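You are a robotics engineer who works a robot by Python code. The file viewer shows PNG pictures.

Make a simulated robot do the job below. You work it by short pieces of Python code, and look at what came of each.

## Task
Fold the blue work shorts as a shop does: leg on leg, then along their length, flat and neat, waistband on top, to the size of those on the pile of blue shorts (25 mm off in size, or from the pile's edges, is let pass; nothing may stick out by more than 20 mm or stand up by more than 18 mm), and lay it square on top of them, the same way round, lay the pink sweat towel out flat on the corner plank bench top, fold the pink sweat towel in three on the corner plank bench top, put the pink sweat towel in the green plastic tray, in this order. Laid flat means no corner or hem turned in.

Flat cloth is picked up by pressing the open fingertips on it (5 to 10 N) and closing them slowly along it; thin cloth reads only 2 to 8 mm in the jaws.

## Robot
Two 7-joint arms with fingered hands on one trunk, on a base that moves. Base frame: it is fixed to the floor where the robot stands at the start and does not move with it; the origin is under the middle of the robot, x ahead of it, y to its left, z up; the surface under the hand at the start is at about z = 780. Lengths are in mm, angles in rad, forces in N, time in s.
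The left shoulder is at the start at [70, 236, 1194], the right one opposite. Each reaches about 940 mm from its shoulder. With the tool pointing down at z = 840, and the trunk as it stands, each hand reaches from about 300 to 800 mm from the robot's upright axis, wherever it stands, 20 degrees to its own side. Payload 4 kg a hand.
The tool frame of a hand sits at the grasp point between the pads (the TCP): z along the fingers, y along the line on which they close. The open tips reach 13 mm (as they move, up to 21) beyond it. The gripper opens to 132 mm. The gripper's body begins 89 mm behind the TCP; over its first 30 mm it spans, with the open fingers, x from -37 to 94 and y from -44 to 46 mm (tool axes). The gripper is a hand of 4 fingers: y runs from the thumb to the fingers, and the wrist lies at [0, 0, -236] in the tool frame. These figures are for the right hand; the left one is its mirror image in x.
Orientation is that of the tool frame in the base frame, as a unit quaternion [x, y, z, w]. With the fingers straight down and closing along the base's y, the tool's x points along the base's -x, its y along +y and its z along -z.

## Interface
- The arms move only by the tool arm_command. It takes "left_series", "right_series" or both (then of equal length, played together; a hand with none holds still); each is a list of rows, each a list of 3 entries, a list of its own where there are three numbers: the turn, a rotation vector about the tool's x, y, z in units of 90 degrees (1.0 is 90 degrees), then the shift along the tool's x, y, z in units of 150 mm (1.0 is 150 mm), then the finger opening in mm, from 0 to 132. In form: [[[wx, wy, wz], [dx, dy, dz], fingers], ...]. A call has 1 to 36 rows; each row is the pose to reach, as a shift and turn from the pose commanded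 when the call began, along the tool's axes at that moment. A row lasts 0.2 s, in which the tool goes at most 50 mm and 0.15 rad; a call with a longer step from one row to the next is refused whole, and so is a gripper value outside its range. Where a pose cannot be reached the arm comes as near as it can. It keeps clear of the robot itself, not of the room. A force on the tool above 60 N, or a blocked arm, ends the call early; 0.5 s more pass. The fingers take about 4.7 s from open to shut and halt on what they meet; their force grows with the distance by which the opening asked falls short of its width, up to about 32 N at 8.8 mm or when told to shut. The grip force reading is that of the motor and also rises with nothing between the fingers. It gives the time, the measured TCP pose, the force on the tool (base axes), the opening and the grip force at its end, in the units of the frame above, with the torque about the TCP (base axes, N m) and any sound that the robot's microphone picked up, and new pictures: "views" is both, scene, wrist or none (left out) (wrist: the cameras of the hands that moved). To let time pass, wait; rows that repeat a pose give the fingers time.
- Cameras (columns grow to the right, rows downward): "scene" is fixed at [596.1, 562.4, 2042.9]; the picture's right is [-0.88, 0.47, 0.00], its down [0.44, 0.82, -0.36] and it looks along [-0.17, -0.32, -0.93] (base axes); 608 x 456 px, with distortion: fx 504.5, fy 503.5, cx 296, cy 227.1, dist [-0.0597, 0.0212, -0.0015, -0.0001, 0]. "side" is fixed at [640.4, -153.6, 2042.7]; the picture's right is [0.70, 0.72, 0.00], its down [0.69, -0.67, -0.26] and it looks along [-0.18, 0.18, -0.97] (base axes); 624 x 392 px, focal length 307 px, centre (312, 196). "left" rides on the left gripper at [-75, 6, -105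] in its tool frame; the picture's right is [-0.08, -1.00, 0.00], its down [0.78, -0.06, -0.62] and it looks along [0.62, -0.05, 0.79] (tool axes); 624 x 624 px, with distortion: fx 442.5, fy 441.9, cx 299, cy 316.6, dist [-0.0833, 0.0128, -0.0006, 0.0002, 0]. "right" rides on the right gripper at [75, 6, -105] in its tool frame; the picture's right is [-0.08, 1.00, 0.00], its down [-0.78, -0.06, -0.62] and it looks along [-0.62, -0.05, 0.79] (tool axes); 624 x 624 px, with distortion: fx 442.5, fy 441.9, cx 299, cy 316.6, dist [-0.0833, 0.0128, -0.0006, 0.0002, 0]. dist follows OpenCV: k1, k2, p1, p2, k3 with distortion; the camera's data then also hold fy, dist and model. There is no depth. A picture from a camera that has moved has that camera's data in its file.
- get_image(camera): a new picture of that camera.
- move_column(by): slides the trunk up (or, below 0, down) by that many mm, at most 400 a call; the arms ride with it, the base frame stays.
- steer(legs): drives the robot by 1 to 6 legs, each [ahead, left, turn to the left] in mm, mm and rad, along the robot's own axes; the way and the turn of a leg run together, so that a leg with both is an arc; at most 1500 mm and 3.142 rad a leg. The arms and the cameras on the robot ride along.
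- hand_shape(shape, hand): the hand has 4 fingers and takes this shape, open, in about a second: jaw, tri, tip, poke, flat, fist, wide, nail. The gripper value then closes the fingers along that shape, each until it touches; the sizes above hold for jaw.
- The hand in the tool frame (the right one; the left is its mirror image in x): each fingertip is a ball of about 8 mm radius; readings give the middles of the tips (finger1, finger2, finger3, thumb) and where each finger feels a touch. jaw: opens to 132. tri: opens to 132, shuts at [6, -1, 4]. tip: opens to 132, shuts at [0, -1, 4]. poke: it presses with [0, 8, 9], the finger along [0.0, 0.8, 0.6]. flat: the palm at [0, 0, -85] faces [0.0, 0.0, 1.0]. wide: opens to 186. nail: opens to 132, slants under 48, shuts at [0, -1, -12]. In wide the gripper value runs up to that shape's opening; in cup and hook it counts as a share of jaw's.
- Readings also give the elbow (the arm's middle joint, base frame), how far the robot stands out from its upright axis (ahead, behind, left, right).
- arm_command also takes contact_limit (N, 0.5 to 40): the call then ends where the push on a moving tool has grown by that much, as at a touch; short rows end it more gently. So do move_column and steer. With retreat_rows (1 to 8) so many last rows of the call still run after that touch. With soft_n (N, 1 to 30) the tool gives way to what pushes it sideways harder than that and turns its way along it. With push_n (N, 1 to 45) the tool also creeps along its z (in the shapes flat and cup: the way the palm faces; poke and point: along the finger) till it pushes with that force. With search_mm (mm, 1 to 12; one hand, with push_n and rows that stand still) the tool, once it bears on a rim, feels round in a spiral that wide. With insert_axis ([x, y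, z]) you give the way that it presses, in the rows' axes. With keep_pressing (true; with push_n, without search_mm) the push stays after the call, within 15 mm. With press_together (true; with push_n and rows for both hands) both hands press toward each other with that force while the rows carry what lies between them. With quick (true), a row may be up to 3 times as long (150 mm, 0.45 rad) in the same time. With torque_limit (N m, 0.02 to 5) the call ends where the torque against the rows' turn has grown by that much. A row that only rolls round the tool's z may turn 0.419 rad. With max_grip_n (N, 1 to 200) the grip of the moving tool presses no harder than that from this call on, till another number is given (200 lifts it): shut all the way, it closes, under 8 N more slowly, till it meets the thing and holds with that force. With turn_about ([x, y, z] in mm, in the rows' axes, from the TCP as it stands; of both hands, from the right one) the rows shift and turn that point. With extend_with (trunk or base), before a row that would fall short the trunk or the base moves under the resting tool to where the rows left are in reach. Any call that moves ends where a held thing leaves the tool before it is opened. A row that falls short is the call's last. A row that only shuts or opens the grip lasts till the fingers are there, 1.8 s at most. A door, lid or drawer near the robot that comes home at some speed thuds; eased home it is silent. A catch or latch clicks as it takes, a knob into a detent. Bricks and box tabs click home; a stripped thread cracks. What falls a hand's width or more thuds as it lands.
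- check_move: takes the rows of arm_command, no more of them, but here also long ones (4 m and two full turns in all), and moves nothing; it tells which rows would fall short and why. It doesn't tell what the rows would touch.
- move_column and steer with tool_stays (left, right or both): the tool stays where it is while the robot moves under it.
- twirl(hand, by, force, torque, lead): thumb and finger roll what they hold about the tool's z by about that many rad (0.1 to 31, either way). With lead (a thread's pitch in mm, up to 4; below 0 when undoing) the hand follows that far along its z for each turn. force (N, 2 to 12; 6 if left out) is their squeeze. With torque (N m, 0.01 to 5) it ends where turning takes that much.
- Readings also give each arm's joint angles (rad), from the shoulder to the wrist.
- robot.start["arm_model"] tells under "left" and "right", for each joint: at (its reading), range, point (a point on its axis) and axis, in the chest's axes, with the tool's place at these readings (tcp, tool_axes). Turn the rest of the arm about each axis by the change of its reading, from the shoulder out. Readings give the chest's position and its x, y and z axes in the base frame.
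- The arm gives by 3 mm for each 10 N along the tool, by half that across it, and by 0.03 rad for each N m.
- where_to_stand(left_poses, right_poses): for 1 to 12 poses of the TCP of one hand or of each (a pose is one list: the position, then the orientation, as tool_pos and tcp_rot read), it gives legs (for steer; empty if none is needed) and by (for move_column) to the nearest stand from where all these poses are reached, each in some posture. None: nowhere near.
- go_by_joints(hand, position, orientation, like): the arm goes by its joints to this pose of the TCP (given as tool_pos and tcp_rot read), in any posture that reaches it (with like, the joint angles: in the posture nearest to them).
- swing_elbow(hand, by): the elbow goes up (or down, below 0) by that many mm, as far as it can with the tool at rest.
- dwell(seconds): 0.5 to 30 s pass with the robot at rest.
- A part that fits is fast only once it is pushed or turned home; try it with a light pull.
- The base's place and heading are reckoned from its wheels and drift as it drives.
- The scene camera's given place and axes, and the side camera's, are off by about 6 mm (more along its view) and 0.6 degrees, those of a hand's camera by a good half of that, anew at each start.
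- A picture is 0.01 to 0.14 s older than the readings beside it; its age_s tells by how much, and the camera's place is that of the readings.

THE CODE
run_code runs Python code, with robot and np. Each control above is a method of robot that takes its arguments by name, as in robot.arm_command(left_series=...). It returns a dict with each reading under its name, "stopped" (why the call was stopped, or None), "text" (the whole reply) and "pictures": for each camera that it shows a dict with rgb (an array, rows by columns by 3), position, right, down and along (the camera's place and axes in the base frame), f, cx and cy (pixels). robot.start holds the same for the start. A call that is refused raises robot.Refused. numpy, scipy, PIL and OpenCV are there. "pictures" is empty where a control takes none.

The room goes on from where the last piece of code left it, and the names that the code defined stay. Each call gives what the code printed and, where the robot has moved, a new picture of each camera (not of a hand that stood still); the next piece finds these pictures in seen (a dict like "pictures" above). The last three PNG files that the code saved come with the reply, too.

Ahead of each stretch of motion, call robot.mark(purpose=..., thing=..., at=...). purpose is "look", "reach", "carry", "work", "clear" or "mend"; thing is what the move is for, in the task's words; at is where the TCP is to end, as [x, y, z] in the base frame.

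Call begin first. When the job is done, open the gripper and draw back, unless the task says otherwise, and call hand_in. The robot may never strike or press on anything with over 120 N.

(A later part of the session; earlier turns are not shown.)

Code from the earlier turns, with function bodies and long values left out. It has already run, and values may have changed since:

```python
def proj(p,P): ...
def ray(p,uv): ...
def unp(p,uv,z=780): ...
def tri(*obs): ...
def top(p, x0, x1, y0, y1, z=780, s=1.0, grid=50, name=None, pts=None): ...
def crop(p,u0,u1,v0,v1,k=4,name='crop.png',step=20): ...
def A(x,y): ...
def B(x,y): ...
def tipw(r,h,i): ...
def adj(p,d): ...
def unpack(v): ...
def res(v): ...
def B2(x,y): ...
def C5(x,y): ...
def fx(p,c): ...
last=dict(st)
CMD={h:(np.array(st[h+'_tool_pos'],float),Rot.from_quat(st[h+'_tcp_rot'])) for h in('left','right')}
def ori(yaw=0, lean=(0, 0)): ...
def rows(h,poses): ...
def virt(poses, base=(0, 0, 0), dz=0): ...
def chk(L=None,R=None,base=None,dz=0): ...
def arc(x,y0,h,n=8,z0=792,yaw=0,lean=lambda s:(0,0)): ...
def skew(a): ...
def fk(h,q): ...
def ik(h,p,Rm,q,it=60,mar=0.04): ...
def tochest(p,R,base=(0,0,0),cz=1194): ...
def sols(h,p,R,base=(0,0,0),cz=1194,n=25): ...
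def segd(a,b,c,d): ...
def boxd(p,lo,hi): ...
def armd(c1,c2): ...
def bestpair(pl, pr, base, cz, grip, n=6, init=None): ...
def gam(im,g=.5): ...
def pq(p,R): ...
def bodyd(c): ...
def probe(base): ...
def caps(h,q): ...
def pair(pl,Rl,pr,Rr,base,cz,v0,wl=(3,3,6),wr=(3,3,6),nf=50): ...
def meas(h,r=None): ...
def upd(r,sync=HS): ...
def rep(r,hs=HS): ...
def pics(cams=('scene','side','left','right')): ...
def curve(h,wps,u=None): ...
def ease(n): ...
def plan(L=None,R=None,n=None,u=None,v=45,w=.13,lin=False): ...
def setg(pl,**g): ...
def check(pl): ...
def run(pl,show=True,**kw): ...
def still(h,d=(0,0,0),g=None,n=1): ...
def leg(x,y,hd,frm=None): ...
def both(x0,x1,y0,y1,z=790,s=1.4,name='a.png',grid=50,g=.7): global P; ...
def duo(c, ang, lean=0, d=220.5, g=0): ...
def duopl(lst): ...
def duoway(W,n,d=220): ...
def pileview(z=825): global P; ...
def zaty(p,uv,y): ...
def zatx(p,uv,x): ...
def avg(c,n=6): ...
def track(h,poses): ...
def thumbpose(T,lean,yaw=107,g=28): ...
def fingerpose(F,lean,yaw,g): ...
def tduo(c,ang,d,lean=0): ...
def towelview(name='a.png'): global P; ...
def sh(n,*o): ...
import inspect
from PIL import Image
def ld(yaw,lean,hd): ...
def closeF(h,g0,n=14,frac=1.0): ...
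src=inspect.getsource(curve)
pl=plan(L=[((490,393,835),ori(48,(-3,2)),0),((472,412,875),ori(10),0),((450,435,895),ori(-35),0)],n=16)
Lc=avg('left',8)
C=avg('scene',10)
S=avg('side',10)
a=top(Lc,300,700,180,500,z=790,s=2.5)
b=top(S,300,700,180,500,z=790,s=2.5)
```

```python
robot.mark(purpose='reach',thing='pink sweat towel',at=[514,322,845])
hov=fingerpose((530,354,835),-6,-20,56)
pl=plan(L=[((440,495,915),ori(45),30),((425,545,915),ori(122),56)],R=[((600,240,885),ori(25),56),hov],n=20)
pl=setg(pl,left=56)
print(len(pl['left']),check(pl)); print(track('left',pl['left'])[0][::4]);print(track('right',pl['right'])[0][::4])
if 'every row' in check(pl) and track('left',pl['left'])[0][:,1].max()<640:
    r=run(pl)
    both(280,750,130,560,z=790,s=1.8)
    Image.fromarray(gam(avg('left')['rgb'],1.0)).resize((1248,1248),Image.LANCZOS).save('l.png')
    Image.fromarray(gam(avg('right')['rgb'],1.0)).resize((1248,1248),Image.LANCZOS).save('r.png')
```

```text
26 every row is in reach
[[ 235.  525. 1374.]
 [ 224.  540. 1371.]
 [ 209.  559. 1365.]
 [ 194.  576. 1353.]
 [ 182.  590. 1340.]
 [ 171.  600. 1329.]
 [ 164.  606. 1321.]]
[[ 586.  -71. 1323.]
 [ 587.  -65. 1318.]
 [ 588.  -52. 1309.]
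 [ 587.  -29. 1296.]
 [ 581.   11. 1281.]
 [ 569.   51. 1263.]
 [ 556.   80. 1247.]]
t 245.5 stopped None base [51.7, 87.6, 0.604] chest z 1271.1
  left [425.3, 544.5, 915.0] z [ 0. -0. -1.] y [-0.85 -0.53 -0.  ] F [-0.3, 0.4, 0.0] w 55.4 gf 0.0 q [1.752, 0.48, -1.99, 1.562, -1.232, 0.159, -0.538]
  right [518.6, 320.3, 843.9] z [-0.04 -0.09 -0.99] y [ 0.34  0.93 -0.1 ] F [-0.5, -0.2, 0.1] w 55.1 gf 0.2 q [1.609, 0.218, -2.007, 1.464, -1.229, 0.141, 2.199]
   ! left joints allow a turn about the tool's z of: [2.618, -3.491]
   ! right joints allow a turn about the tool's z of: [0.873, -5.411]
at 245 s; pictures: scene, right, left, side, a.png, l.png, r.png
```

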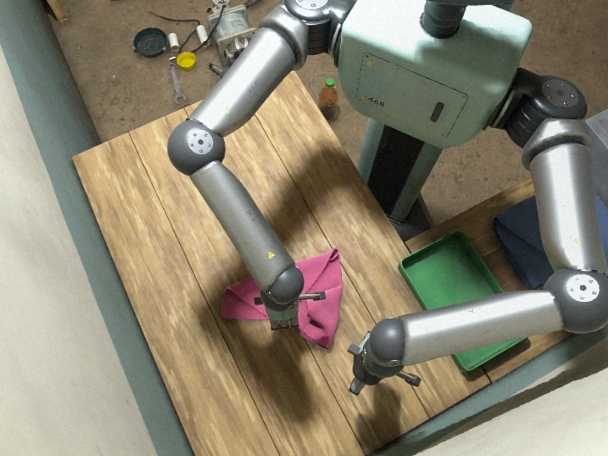

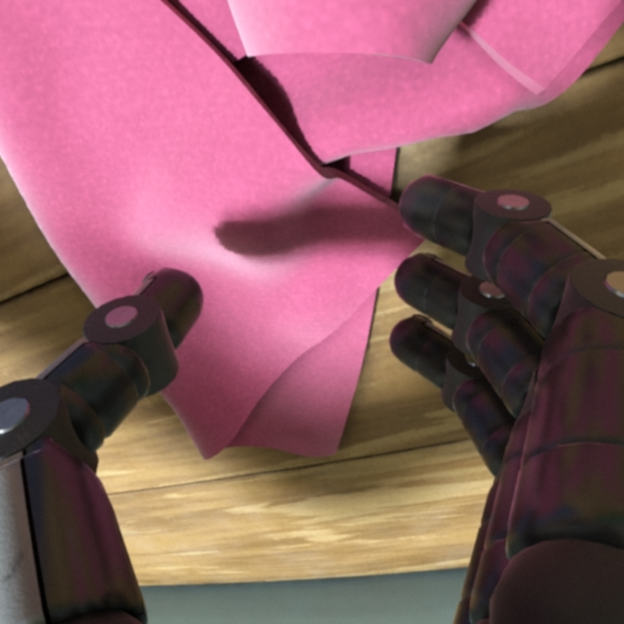

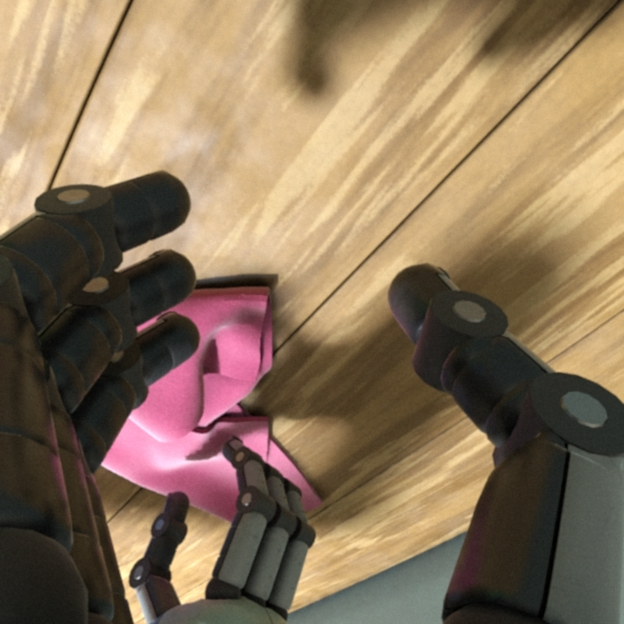

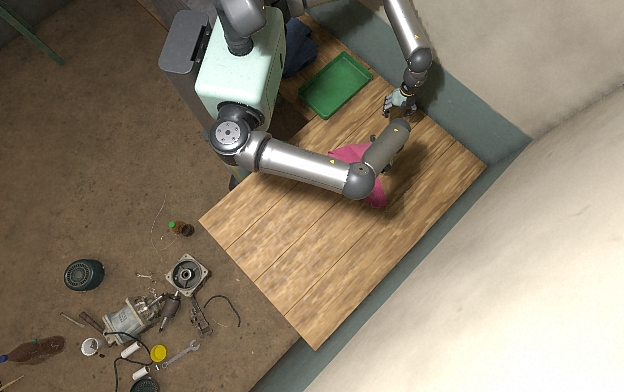

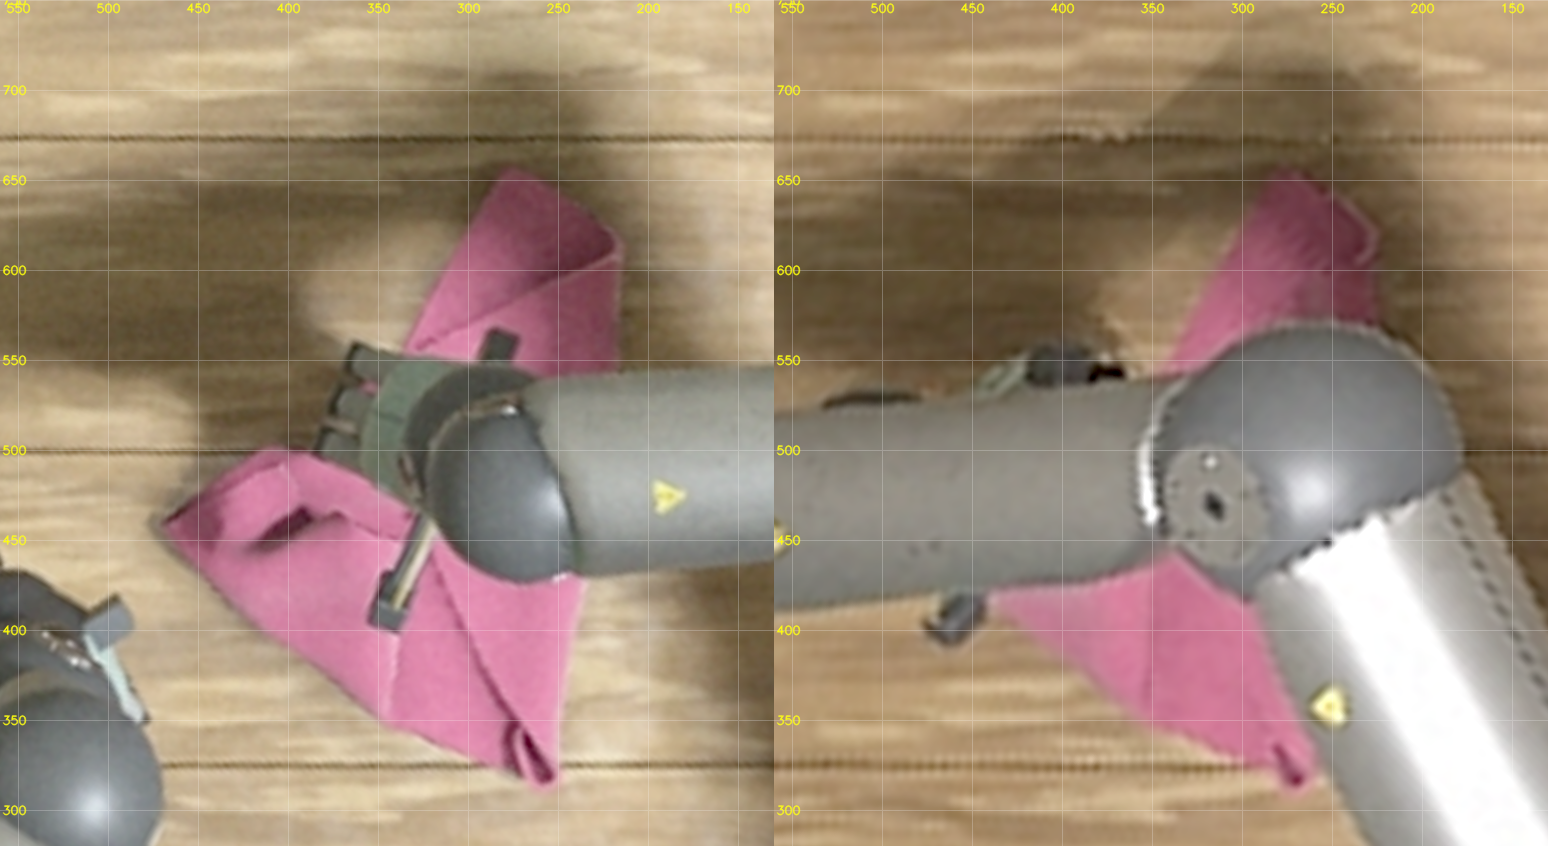

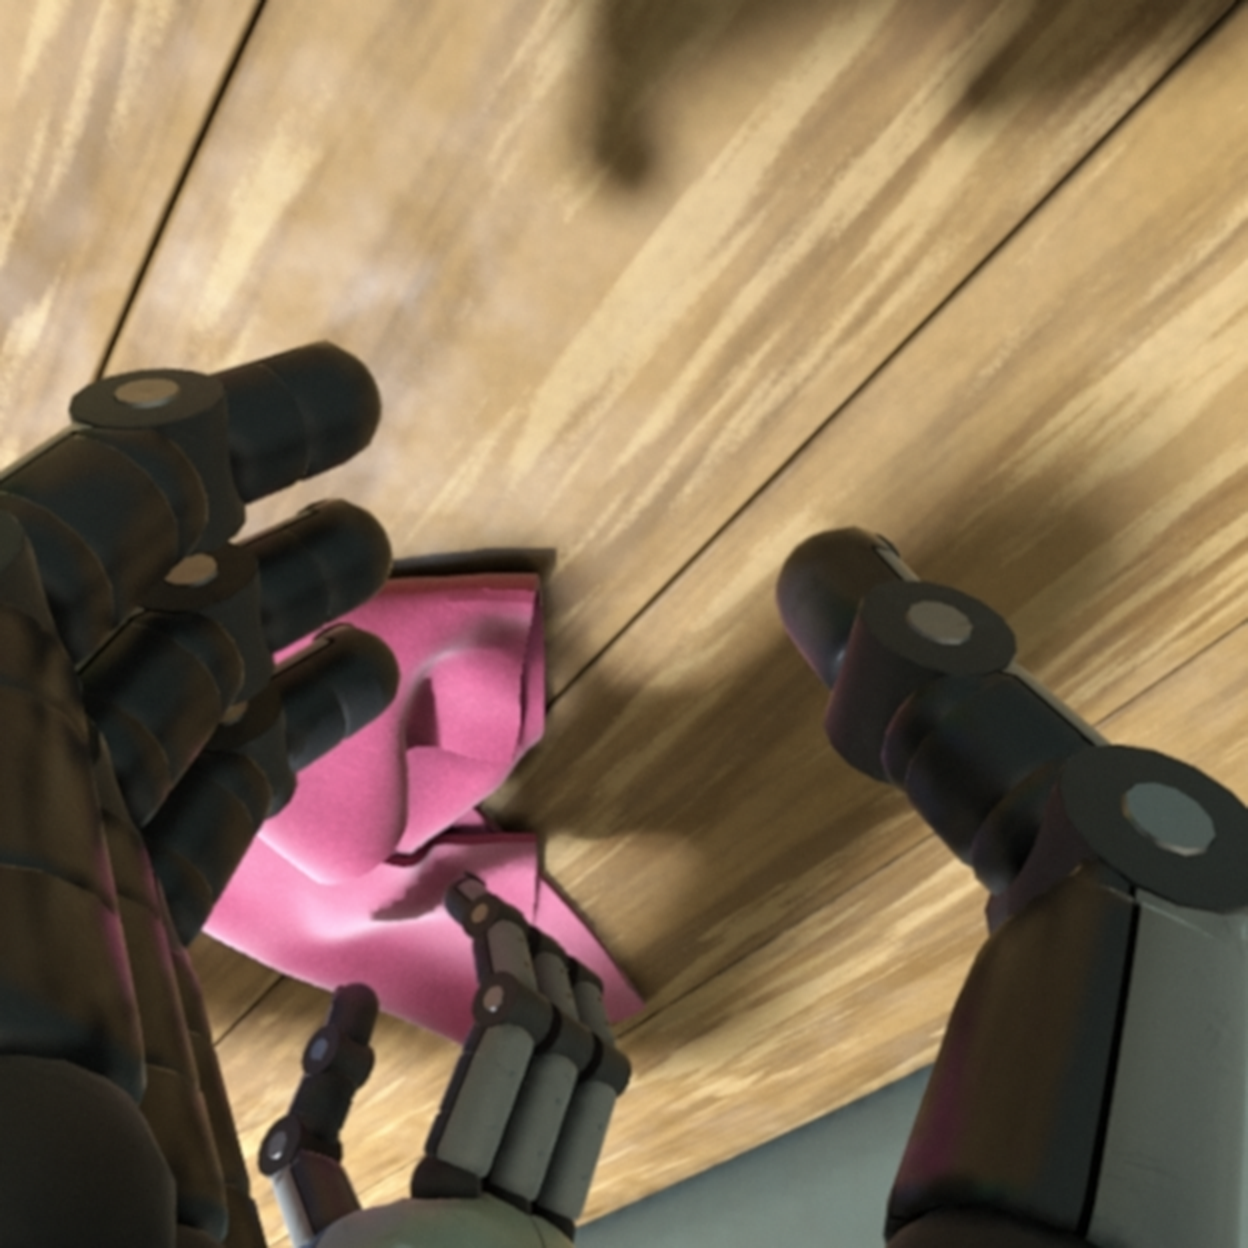

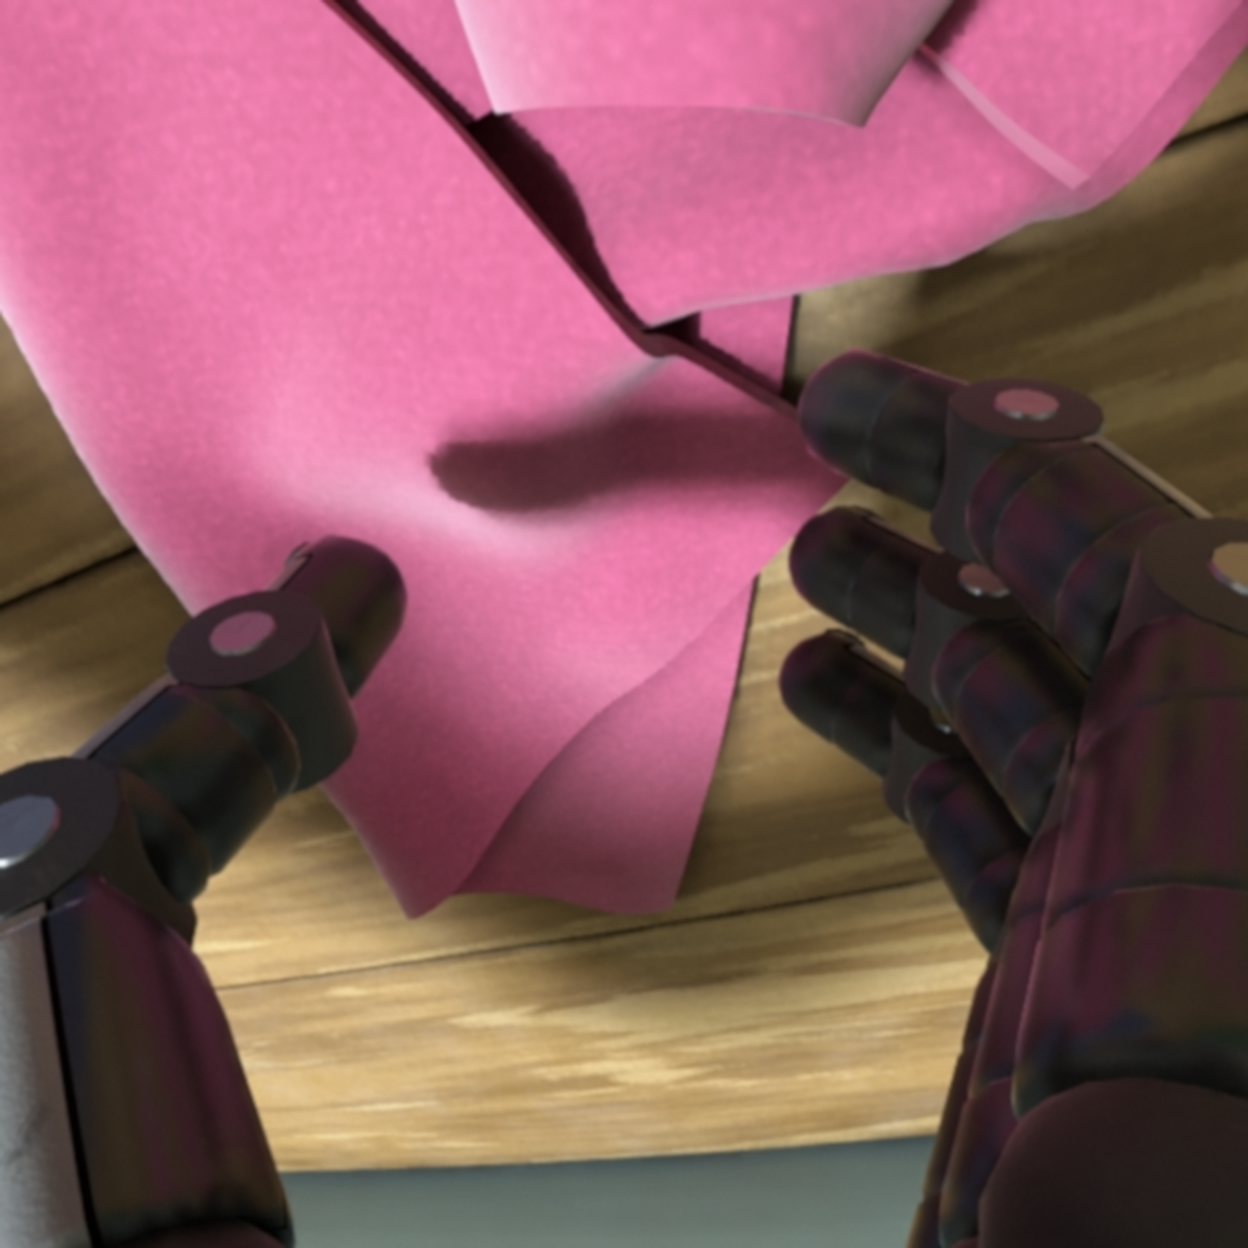

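```python
Rr=avg('right',6)
for z in (786,790,794): print(z,unp(Rr,[(398,150),(391,195),(378,290),(360,365),(339,452),(325,166),(396,204),(424,240),(378,288)],z)[:,:2].round().tolist())
top(Rr,440,680,200,440,z=790,s=4.5,grid=20,name='a.png')
print([tipw(last,'right',i).round() for i in range(4)])
```

```text
786 [[508.0, 358.0], [524.0, 350.0], [564.0, 332.0], [605.0, 309.0], [671.0, 272.0], [504.0, 331.0], [528.0, 351.0], [547.0, 357.0], [563.0, 332.0]]
790 [[507.0, 358.0], [522.0, 351.0], [561.0, 333.0], [601.0, 310.0], [666.0, 274.0], [503.0, 332.0], [526.0, 351.0], [545.0, 357.0], [560.0, 333.0]]
794 [[506.0, 358.0], [521.0, 351.0], [559.0, 333.0], [597.0, 312.0], [661.0, 276.0], [502.0, 333.0], [525.0, 352.0], [543.0, 357.0], [558.0, 334.0]]
[array([509., 361., 836.]), array([531., 353., 834.]), array([552., 344., 835.]), array([506., 285., 844.])]
at 245 s; pictures: a.png
```

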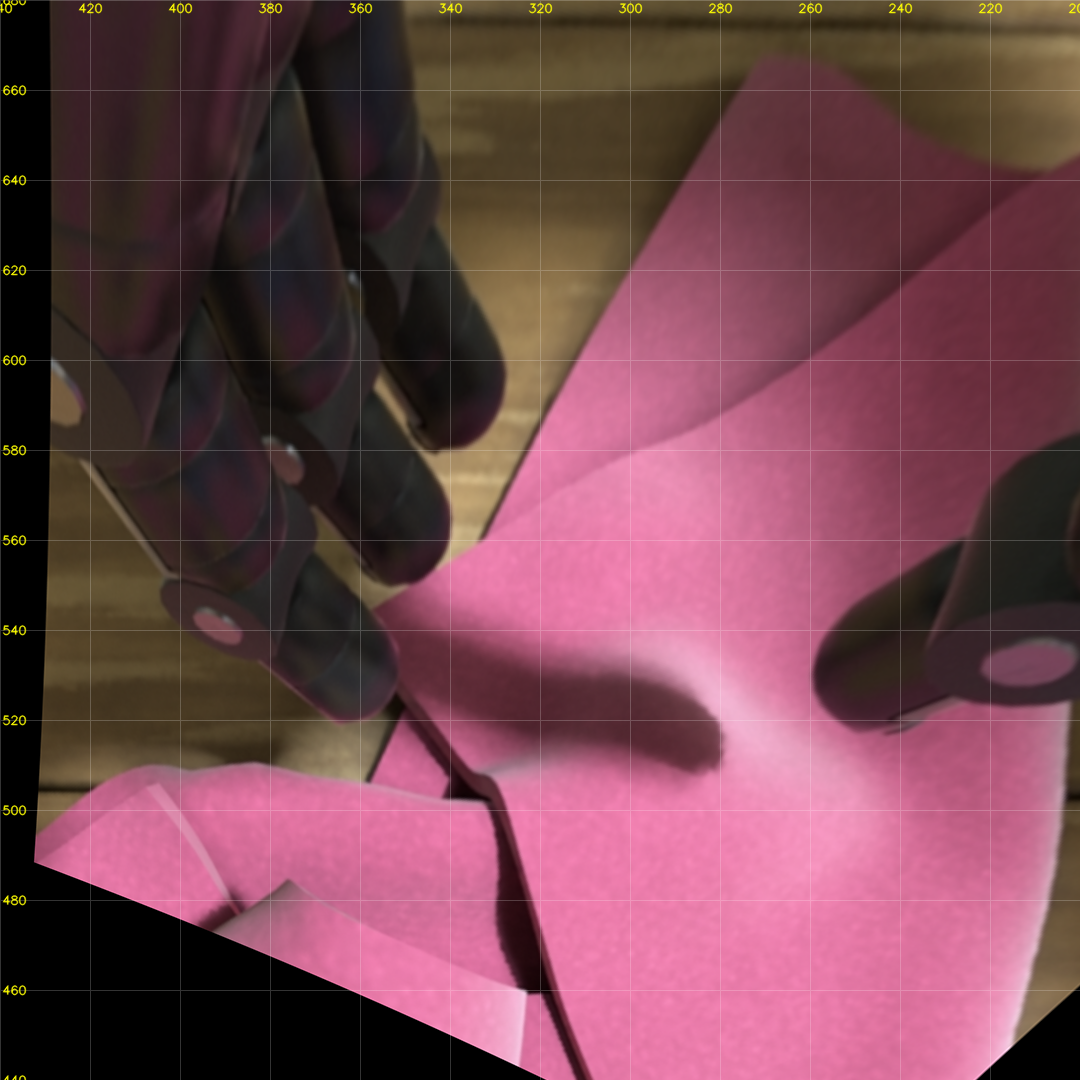

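```python
robot.mark(purpose='work',thing='pink sweat towel',at=[545,366,806])
r=run(plan(R=[fingerpose((538.5,352.5,801),-7,-18,56)],n=6),show=False)
print([tipw(last,'right',i).round(1) for i in range(4)])
F0=np.array([538.5,352.5,801]); d=np.array([np.cos(np.radians(75)),np.sin(np.radians(75)),0])
rows_=[fingerpose(F0,-7,-18,56)]*4+[fingerpose(F0+d*52*s,-7,-18+8*s,56) for s in ease(9)]
r=run({'right':rows_},push_n=3)
print([tipw(last,'right',i).round(1) for i in range(4)])
Rr=avg('right',6); top(Rr,440,680,200,460,z=790,s=4.2,grid=20,name='a.png')
Image.fromarray(avg('left')['rgb']).resize((1248,1248),Image.LANCZOS).save('l.png')
```

```text
[array([516.8, 360.2, 801.1]), array([539. , 353. , 799.6]), array([560.3, 344.5, 801. ]), array([516.4, 284.4, 811.1])]
t 250.1 stopped None base [51.7, 87.6, 0.604] chest z 1271.2
  right [546.0, 367.8, 803.7] z [-0.02 -0.11 -0.99] y [ 0.17  0.98 -0.11] F [-1.1, -2.5, 6.6] w 54.7 gf 0.1 q [1.531, 0.014, -2.103, 1.075, -1.185, 0.241, 1.88]
   ! right joints allow a turn about the tool's z of: [1.222, -5.061]
[array([529.1, 406.4, 794.8]), array([552.2, 400.9, 795.1]), array([574.5, 397. , 794.8]), array([539.4, 331.2, 804.1])]
at 250 s; pictures: scene, right, side, a.png, l.png
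```

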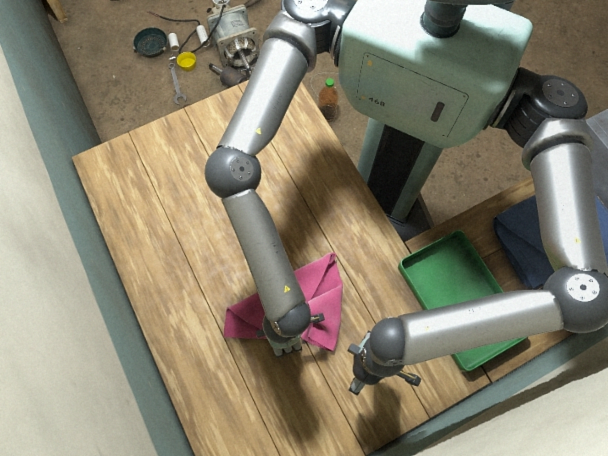

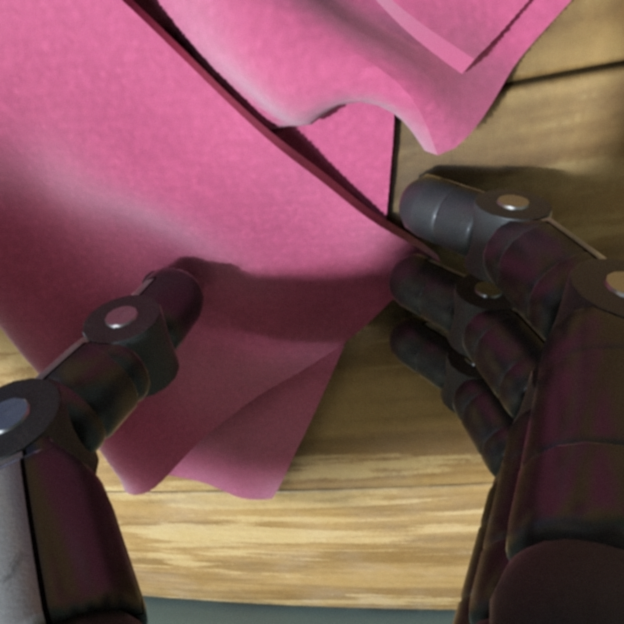

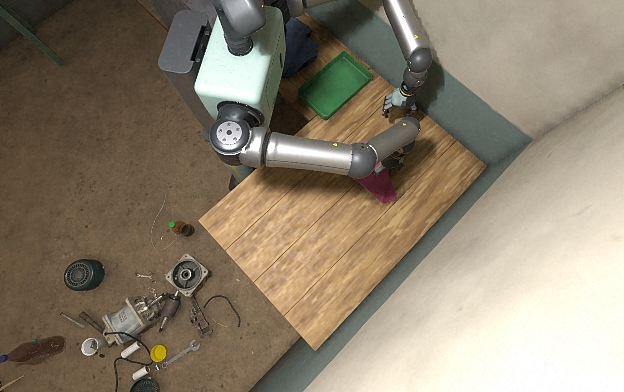

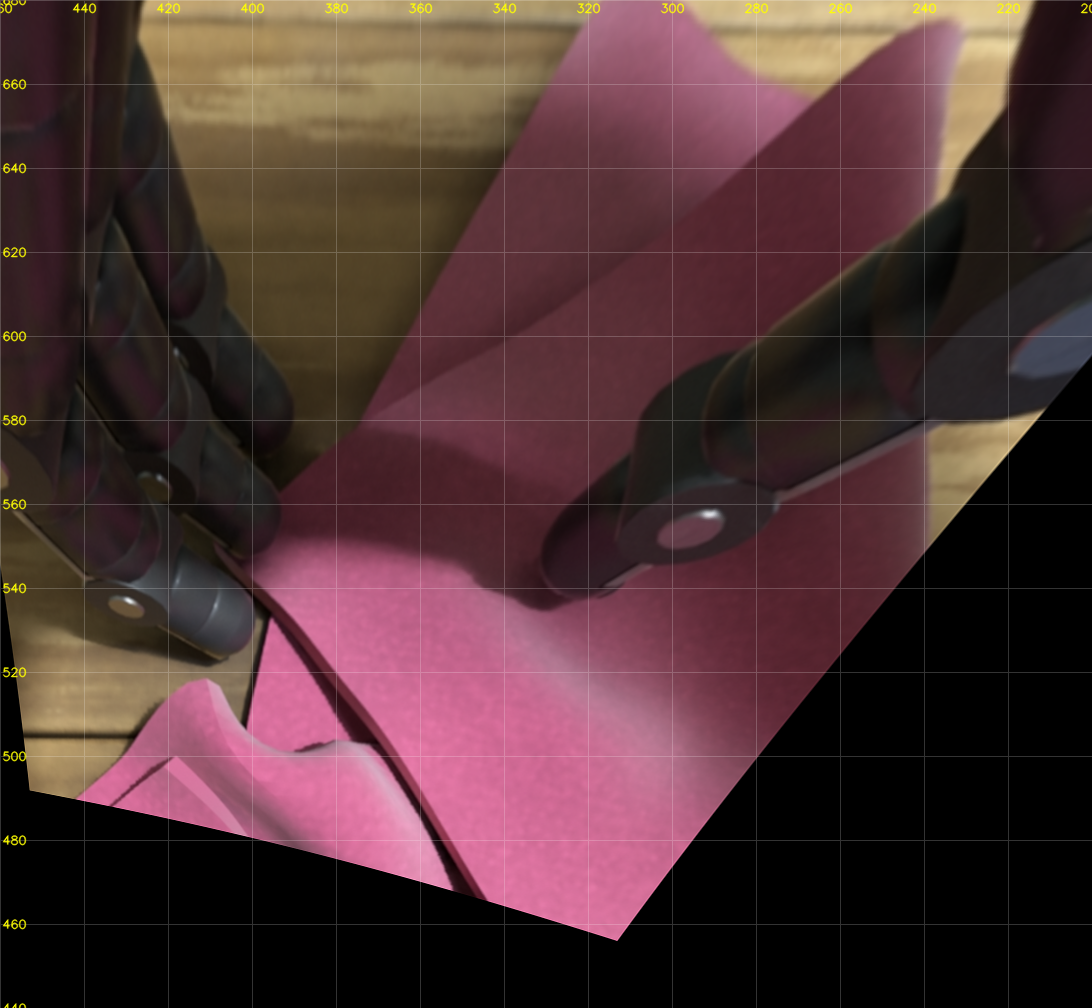

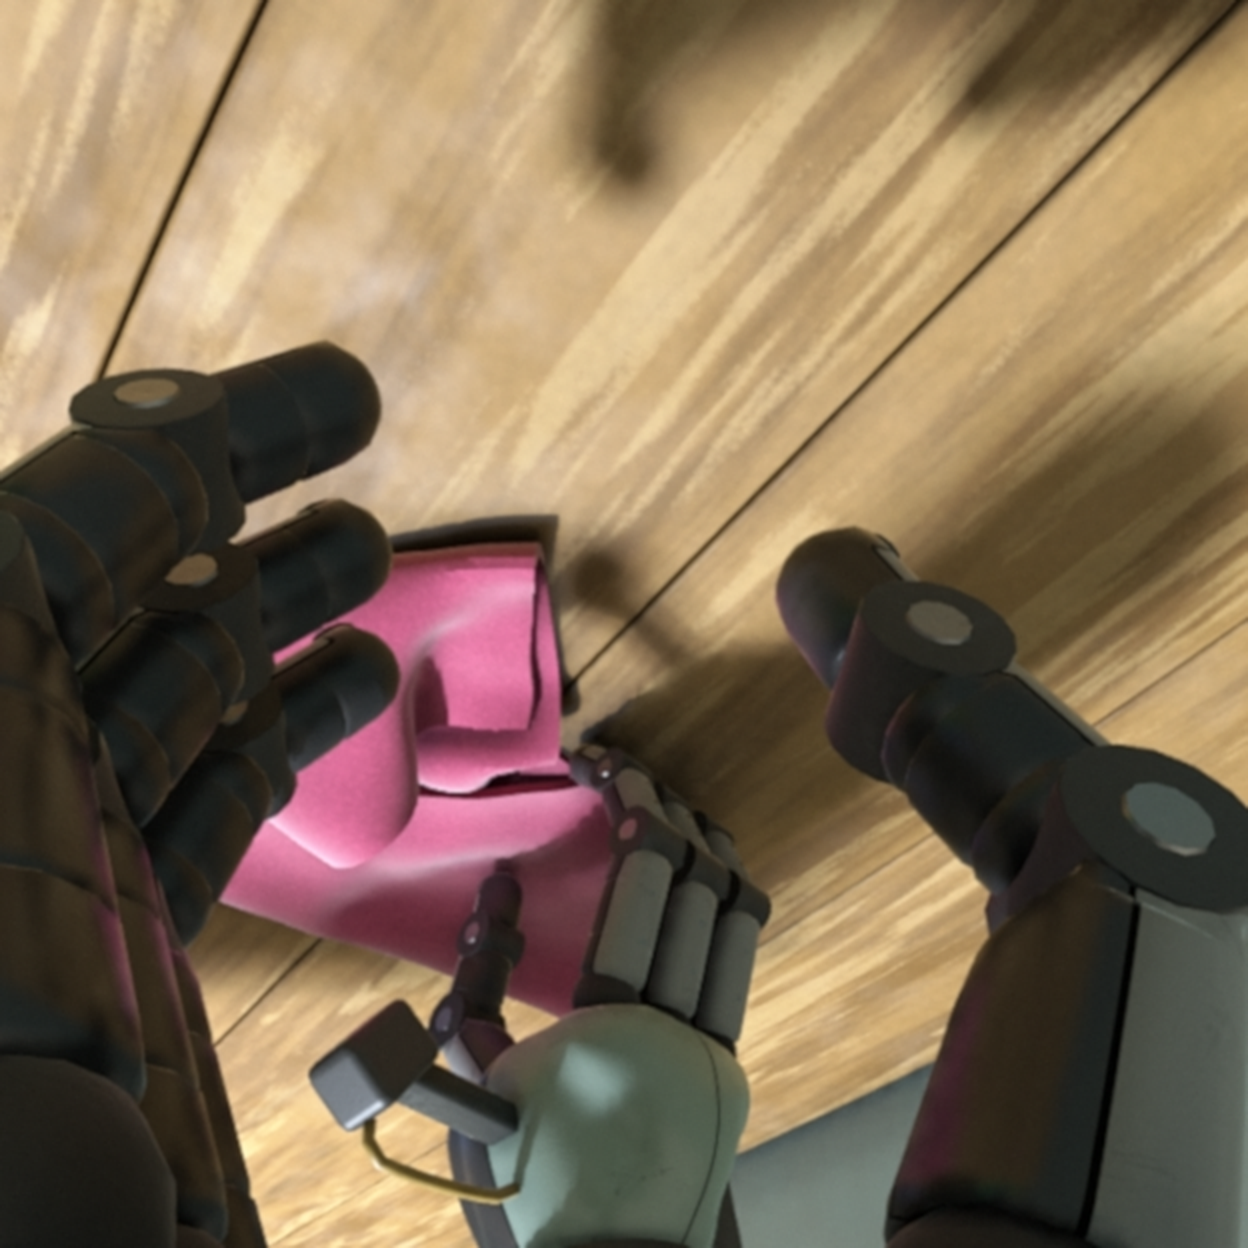

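```python
robot.mark(purpose='reach',thing='pink sweat towel',at=[602,301,915])
pl=plan(R=[((548,366,835),ori(-8,(0,-4)),56),((560,330,900),ori(25),56)],n=7)
print(check(pl))
r=run(pl,show=False)
r=robot.steer(legs=[[0,0,float(np.radians(4)-0.604)]]); upd(r); rep(r)
both(280,750,130,560,z=790,s=1.8)
Image.fromarray(gam(avg('left')['rgb'],1.0)).resize((1248,1248),Image.LANCZOS).save('l.png')
print(CMD)
```

```text
every row is in reach
t 254.0 stopped None base [48.2, 83.3, 0.07] chest z 1269.6
  left [605.7, 291.1, 915.4] z [ 0. -0. -1.] y [-1.   -0.03 -0.  ] F [-0.5, 0.5, 0.1] w 55.4 gf 0.1 q [1.756, 0.482, -1.988, 1.564, -1.234, 0.161, -0.538]
  right [613.8, 37.7, 898.6] z [-0.01 -0.01 -1.  ] y [ 0.09  1.   -0.01] F [-0.5, 0.0, 0.0] w 55.4 gf 0.1 q [1.785, 0.272, -2.094, 1.525, -1.121, 0.229, 1.412]
{'left': (array([605.7, 291.1, 915.4]), Rotation.from_matrix(array([[ 0.02827877, -0.99959596,  0.00286828],
                            [-0.99959596, -0.02828677, -0.00278827],
                            [ 0.00286828, -0.00278827, -0.999992  ]]))), 'right': (array([613.8,  37.7, 898.6]), Rotation.from_matrix(array([[-0.99609585,  0.08789134, -0.00825631],
                            [ 0.08793934,  0.99610985, -0.00564221],
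                            [ 0.00772829, -0.00634624, -0.99995   ]])))}
at 254 s; pictures: scene, right, left, side, a.png, l.png
```

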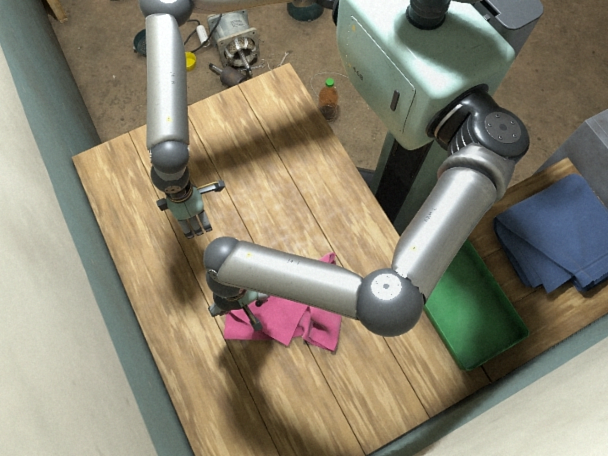

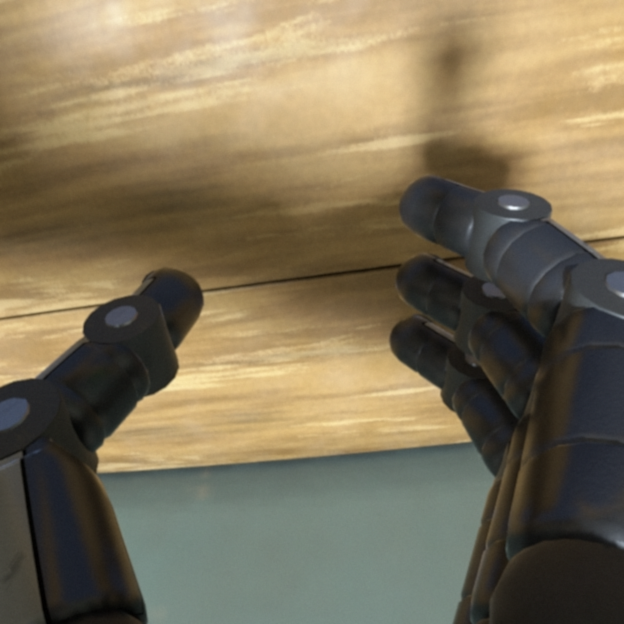

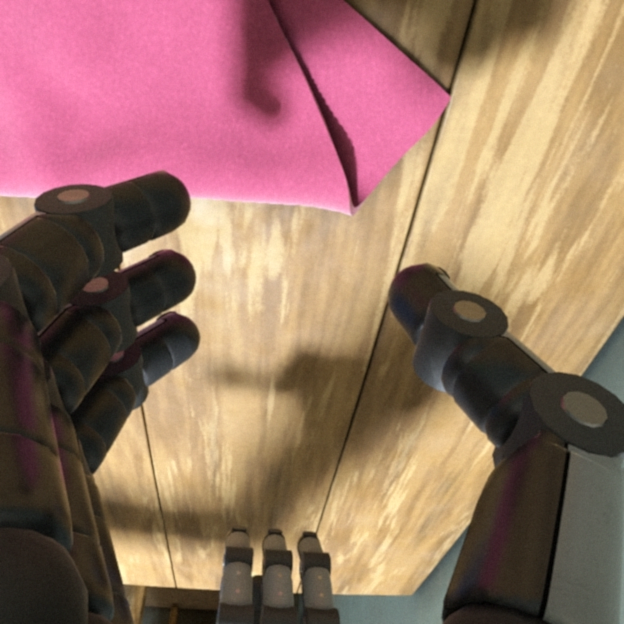

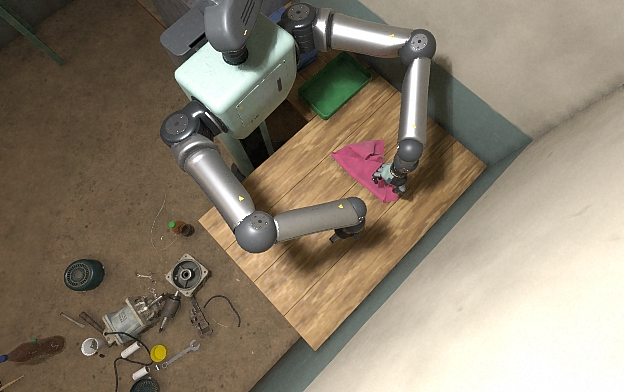

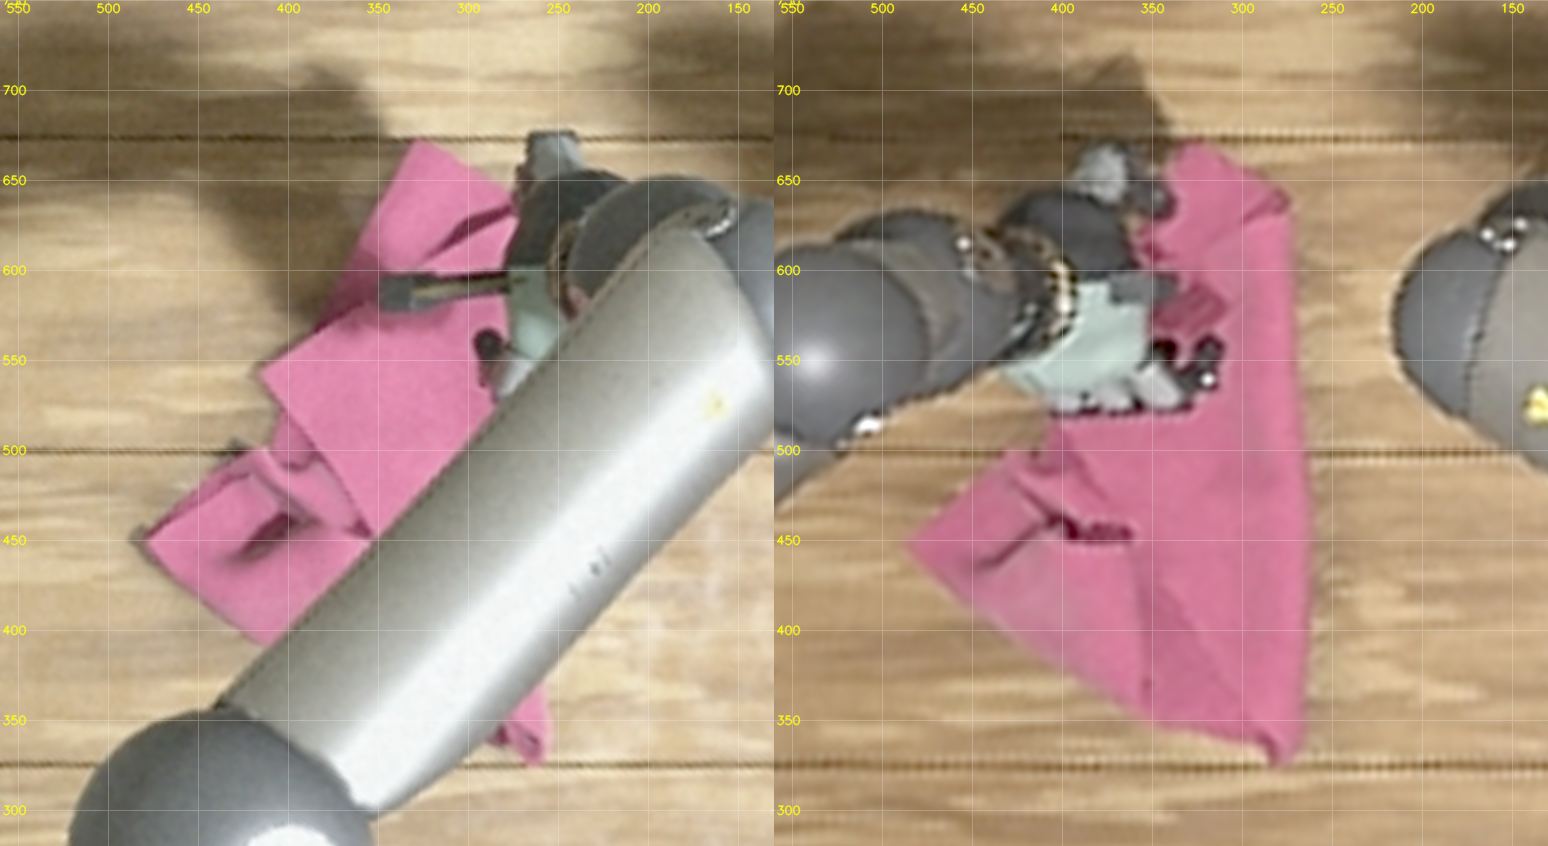

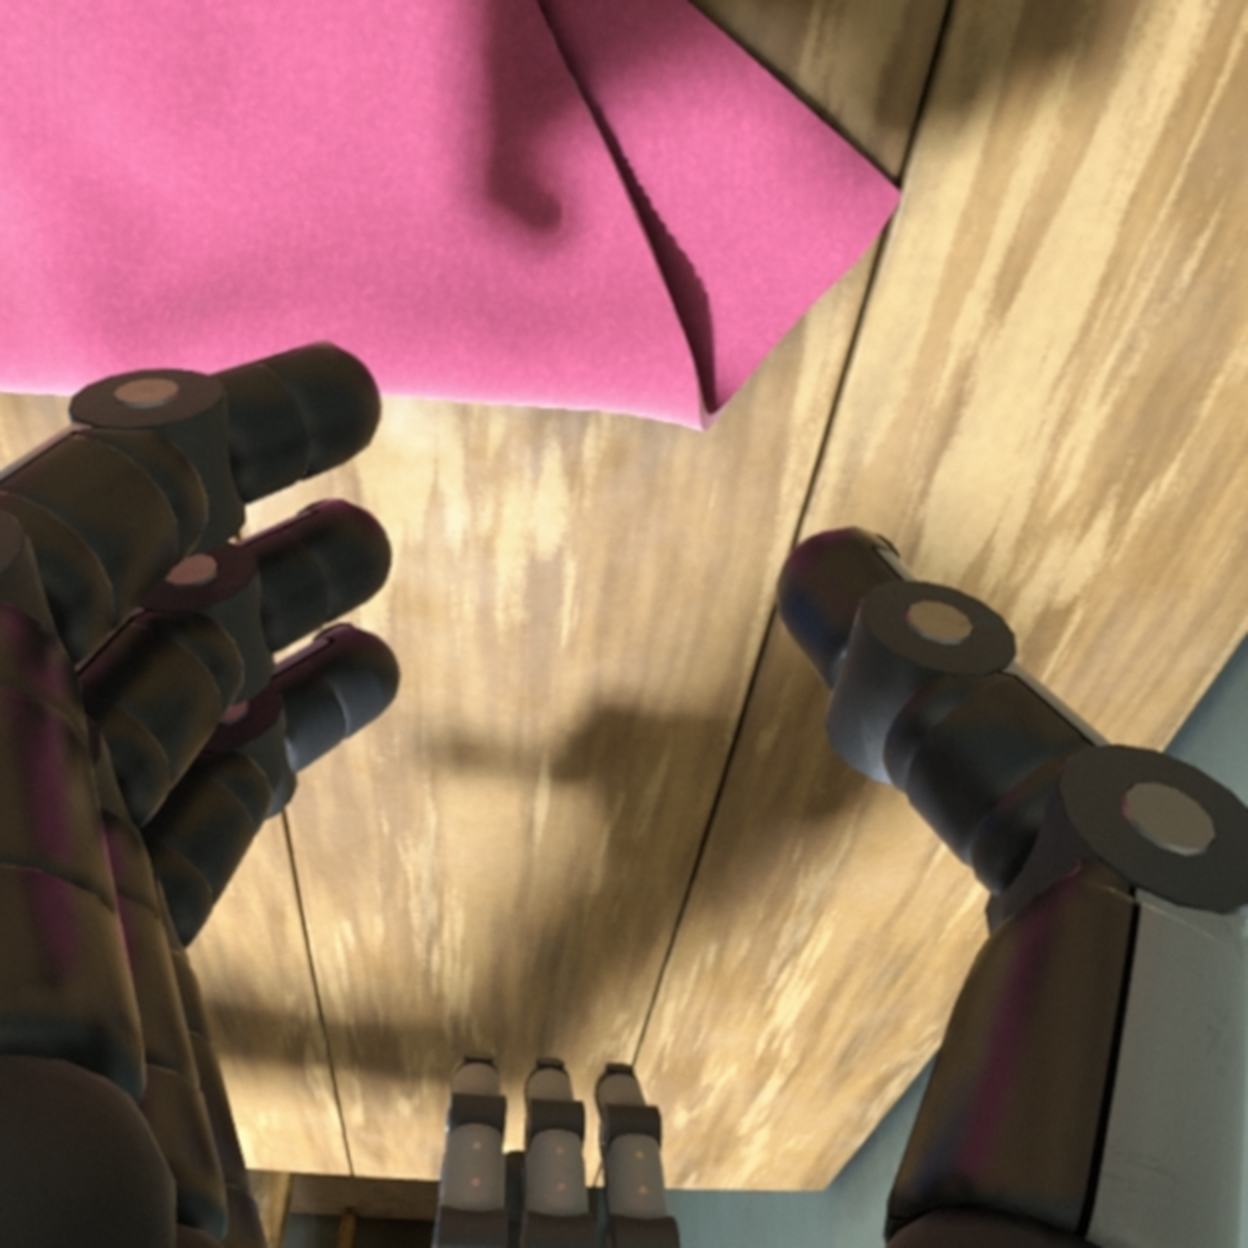

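```python
Lc=avg('left',6)
print(unp(Lc,[(450,95),(346,0),(400,163),(357,208)],787)[:,:2].round(1).tolist())
for z in (791,798,805): print(z,unp(Lc,[(269,0),(300,65),(325,125),(345,180),(353,212)],z)[:,:2].round().tolist())
top(Lc,520,700,230,400,z=788,s=6,grid=20,name='a.png')
```

```text
[[676.0, 329.4], [619.0, 362.4], [659.5, 293.1], [641.5, 265.2]]
791 [[586.0, 359.0], [602.0, 335.0], [617.0, 309.0], [631.0, 282.0], [639.0, 264.0]]
798 [[586.0, 359.0], [602.0, 335.0], [616.0, 311.0], [630.0, 285.0], [638.0, 267.0]]
805 [[586.0, 359.0], [601.0, 336.0], [616.0, 312.0], [629.0, 287.0], [636.0, 271.0]]
at 254 s; pictures: a.png
```

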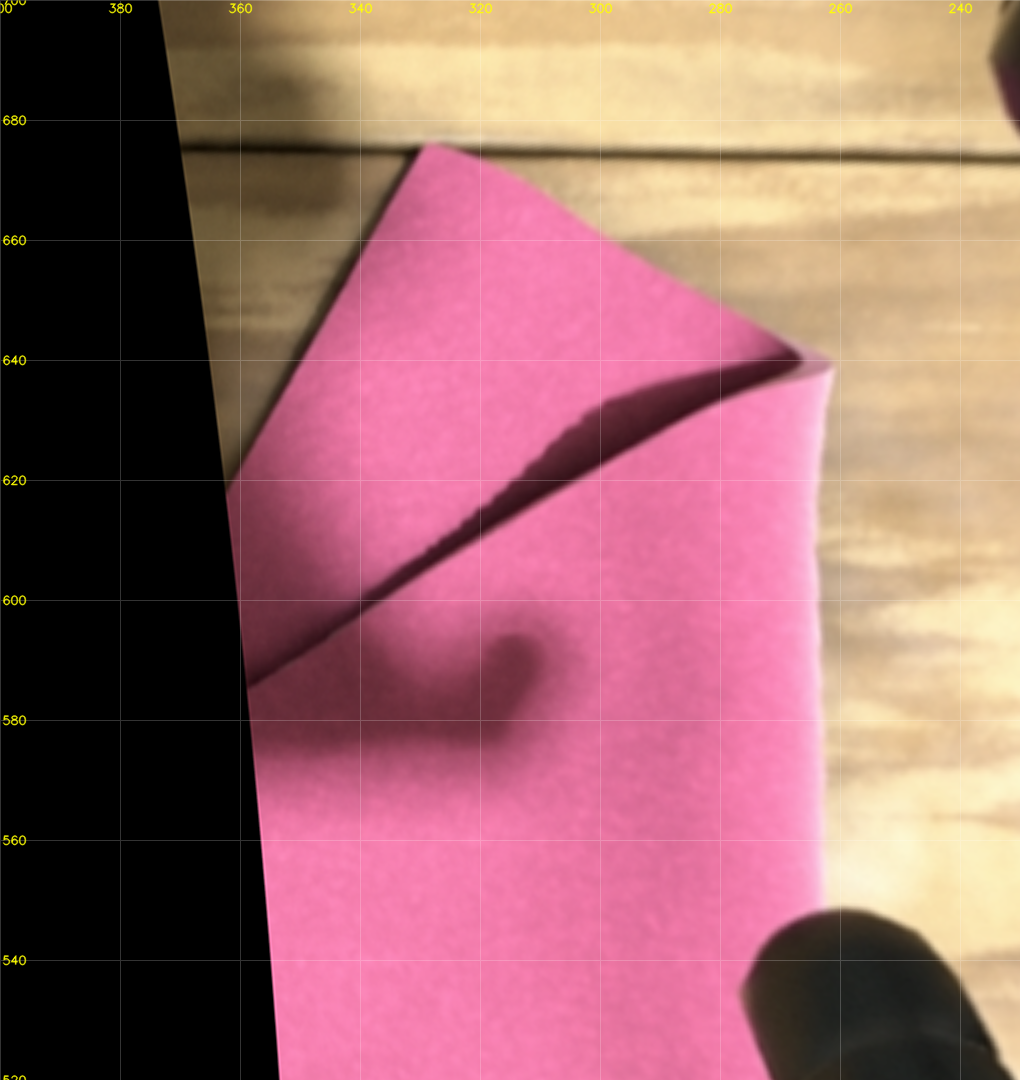

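```python
robot.mark(purpose='reach',thing='pink sweat towel',at=[633,329,802])
F=np.array([601.5,329.5,807.])
tg=fingerpose(F,5,88,48)
r=run(plan(L=[(tg[0]+[-3,-5,35],tg[1],48),tg],n=9))
print([tipw(last,'left',i).round(1) for i in range(4)])
Lc=avg('left',6); Image.fromarray(Lc['rgb']).resize((1248,1248),Image.LANCZOS).save('l.png')
top(Lc,560,700,260,400,z=787,s=6,grid=20,name='a.png',pts=[tipw(last,'left',i) for i in range(4)])
```

```text
t 256.3 stopped None base [48.2, 83.3, 0.07] chest z 1269.7
  left [633.9, 327.9, 809.2] z [-0.09  0.01 -1.  ] y [-1.    0.04  0.09] F [-0.4, 0.2, 0.2] w 48.3 gf 0.0 q [1.562, 0.351, -2.107, 1.152, -1.133, 0.257, -0.84]
   ! left joints allow a turn about the tool's z of: [2.443, -4.014]
[array([602.9, 351.3, 806.5]), array([601.1, 328.6, 807.1]), array([601. , 305.8, 806.4]), array([667.4, 326.9, 802.6])]
at 256 s; pictures: scene, left, side, l.png, a.png
```

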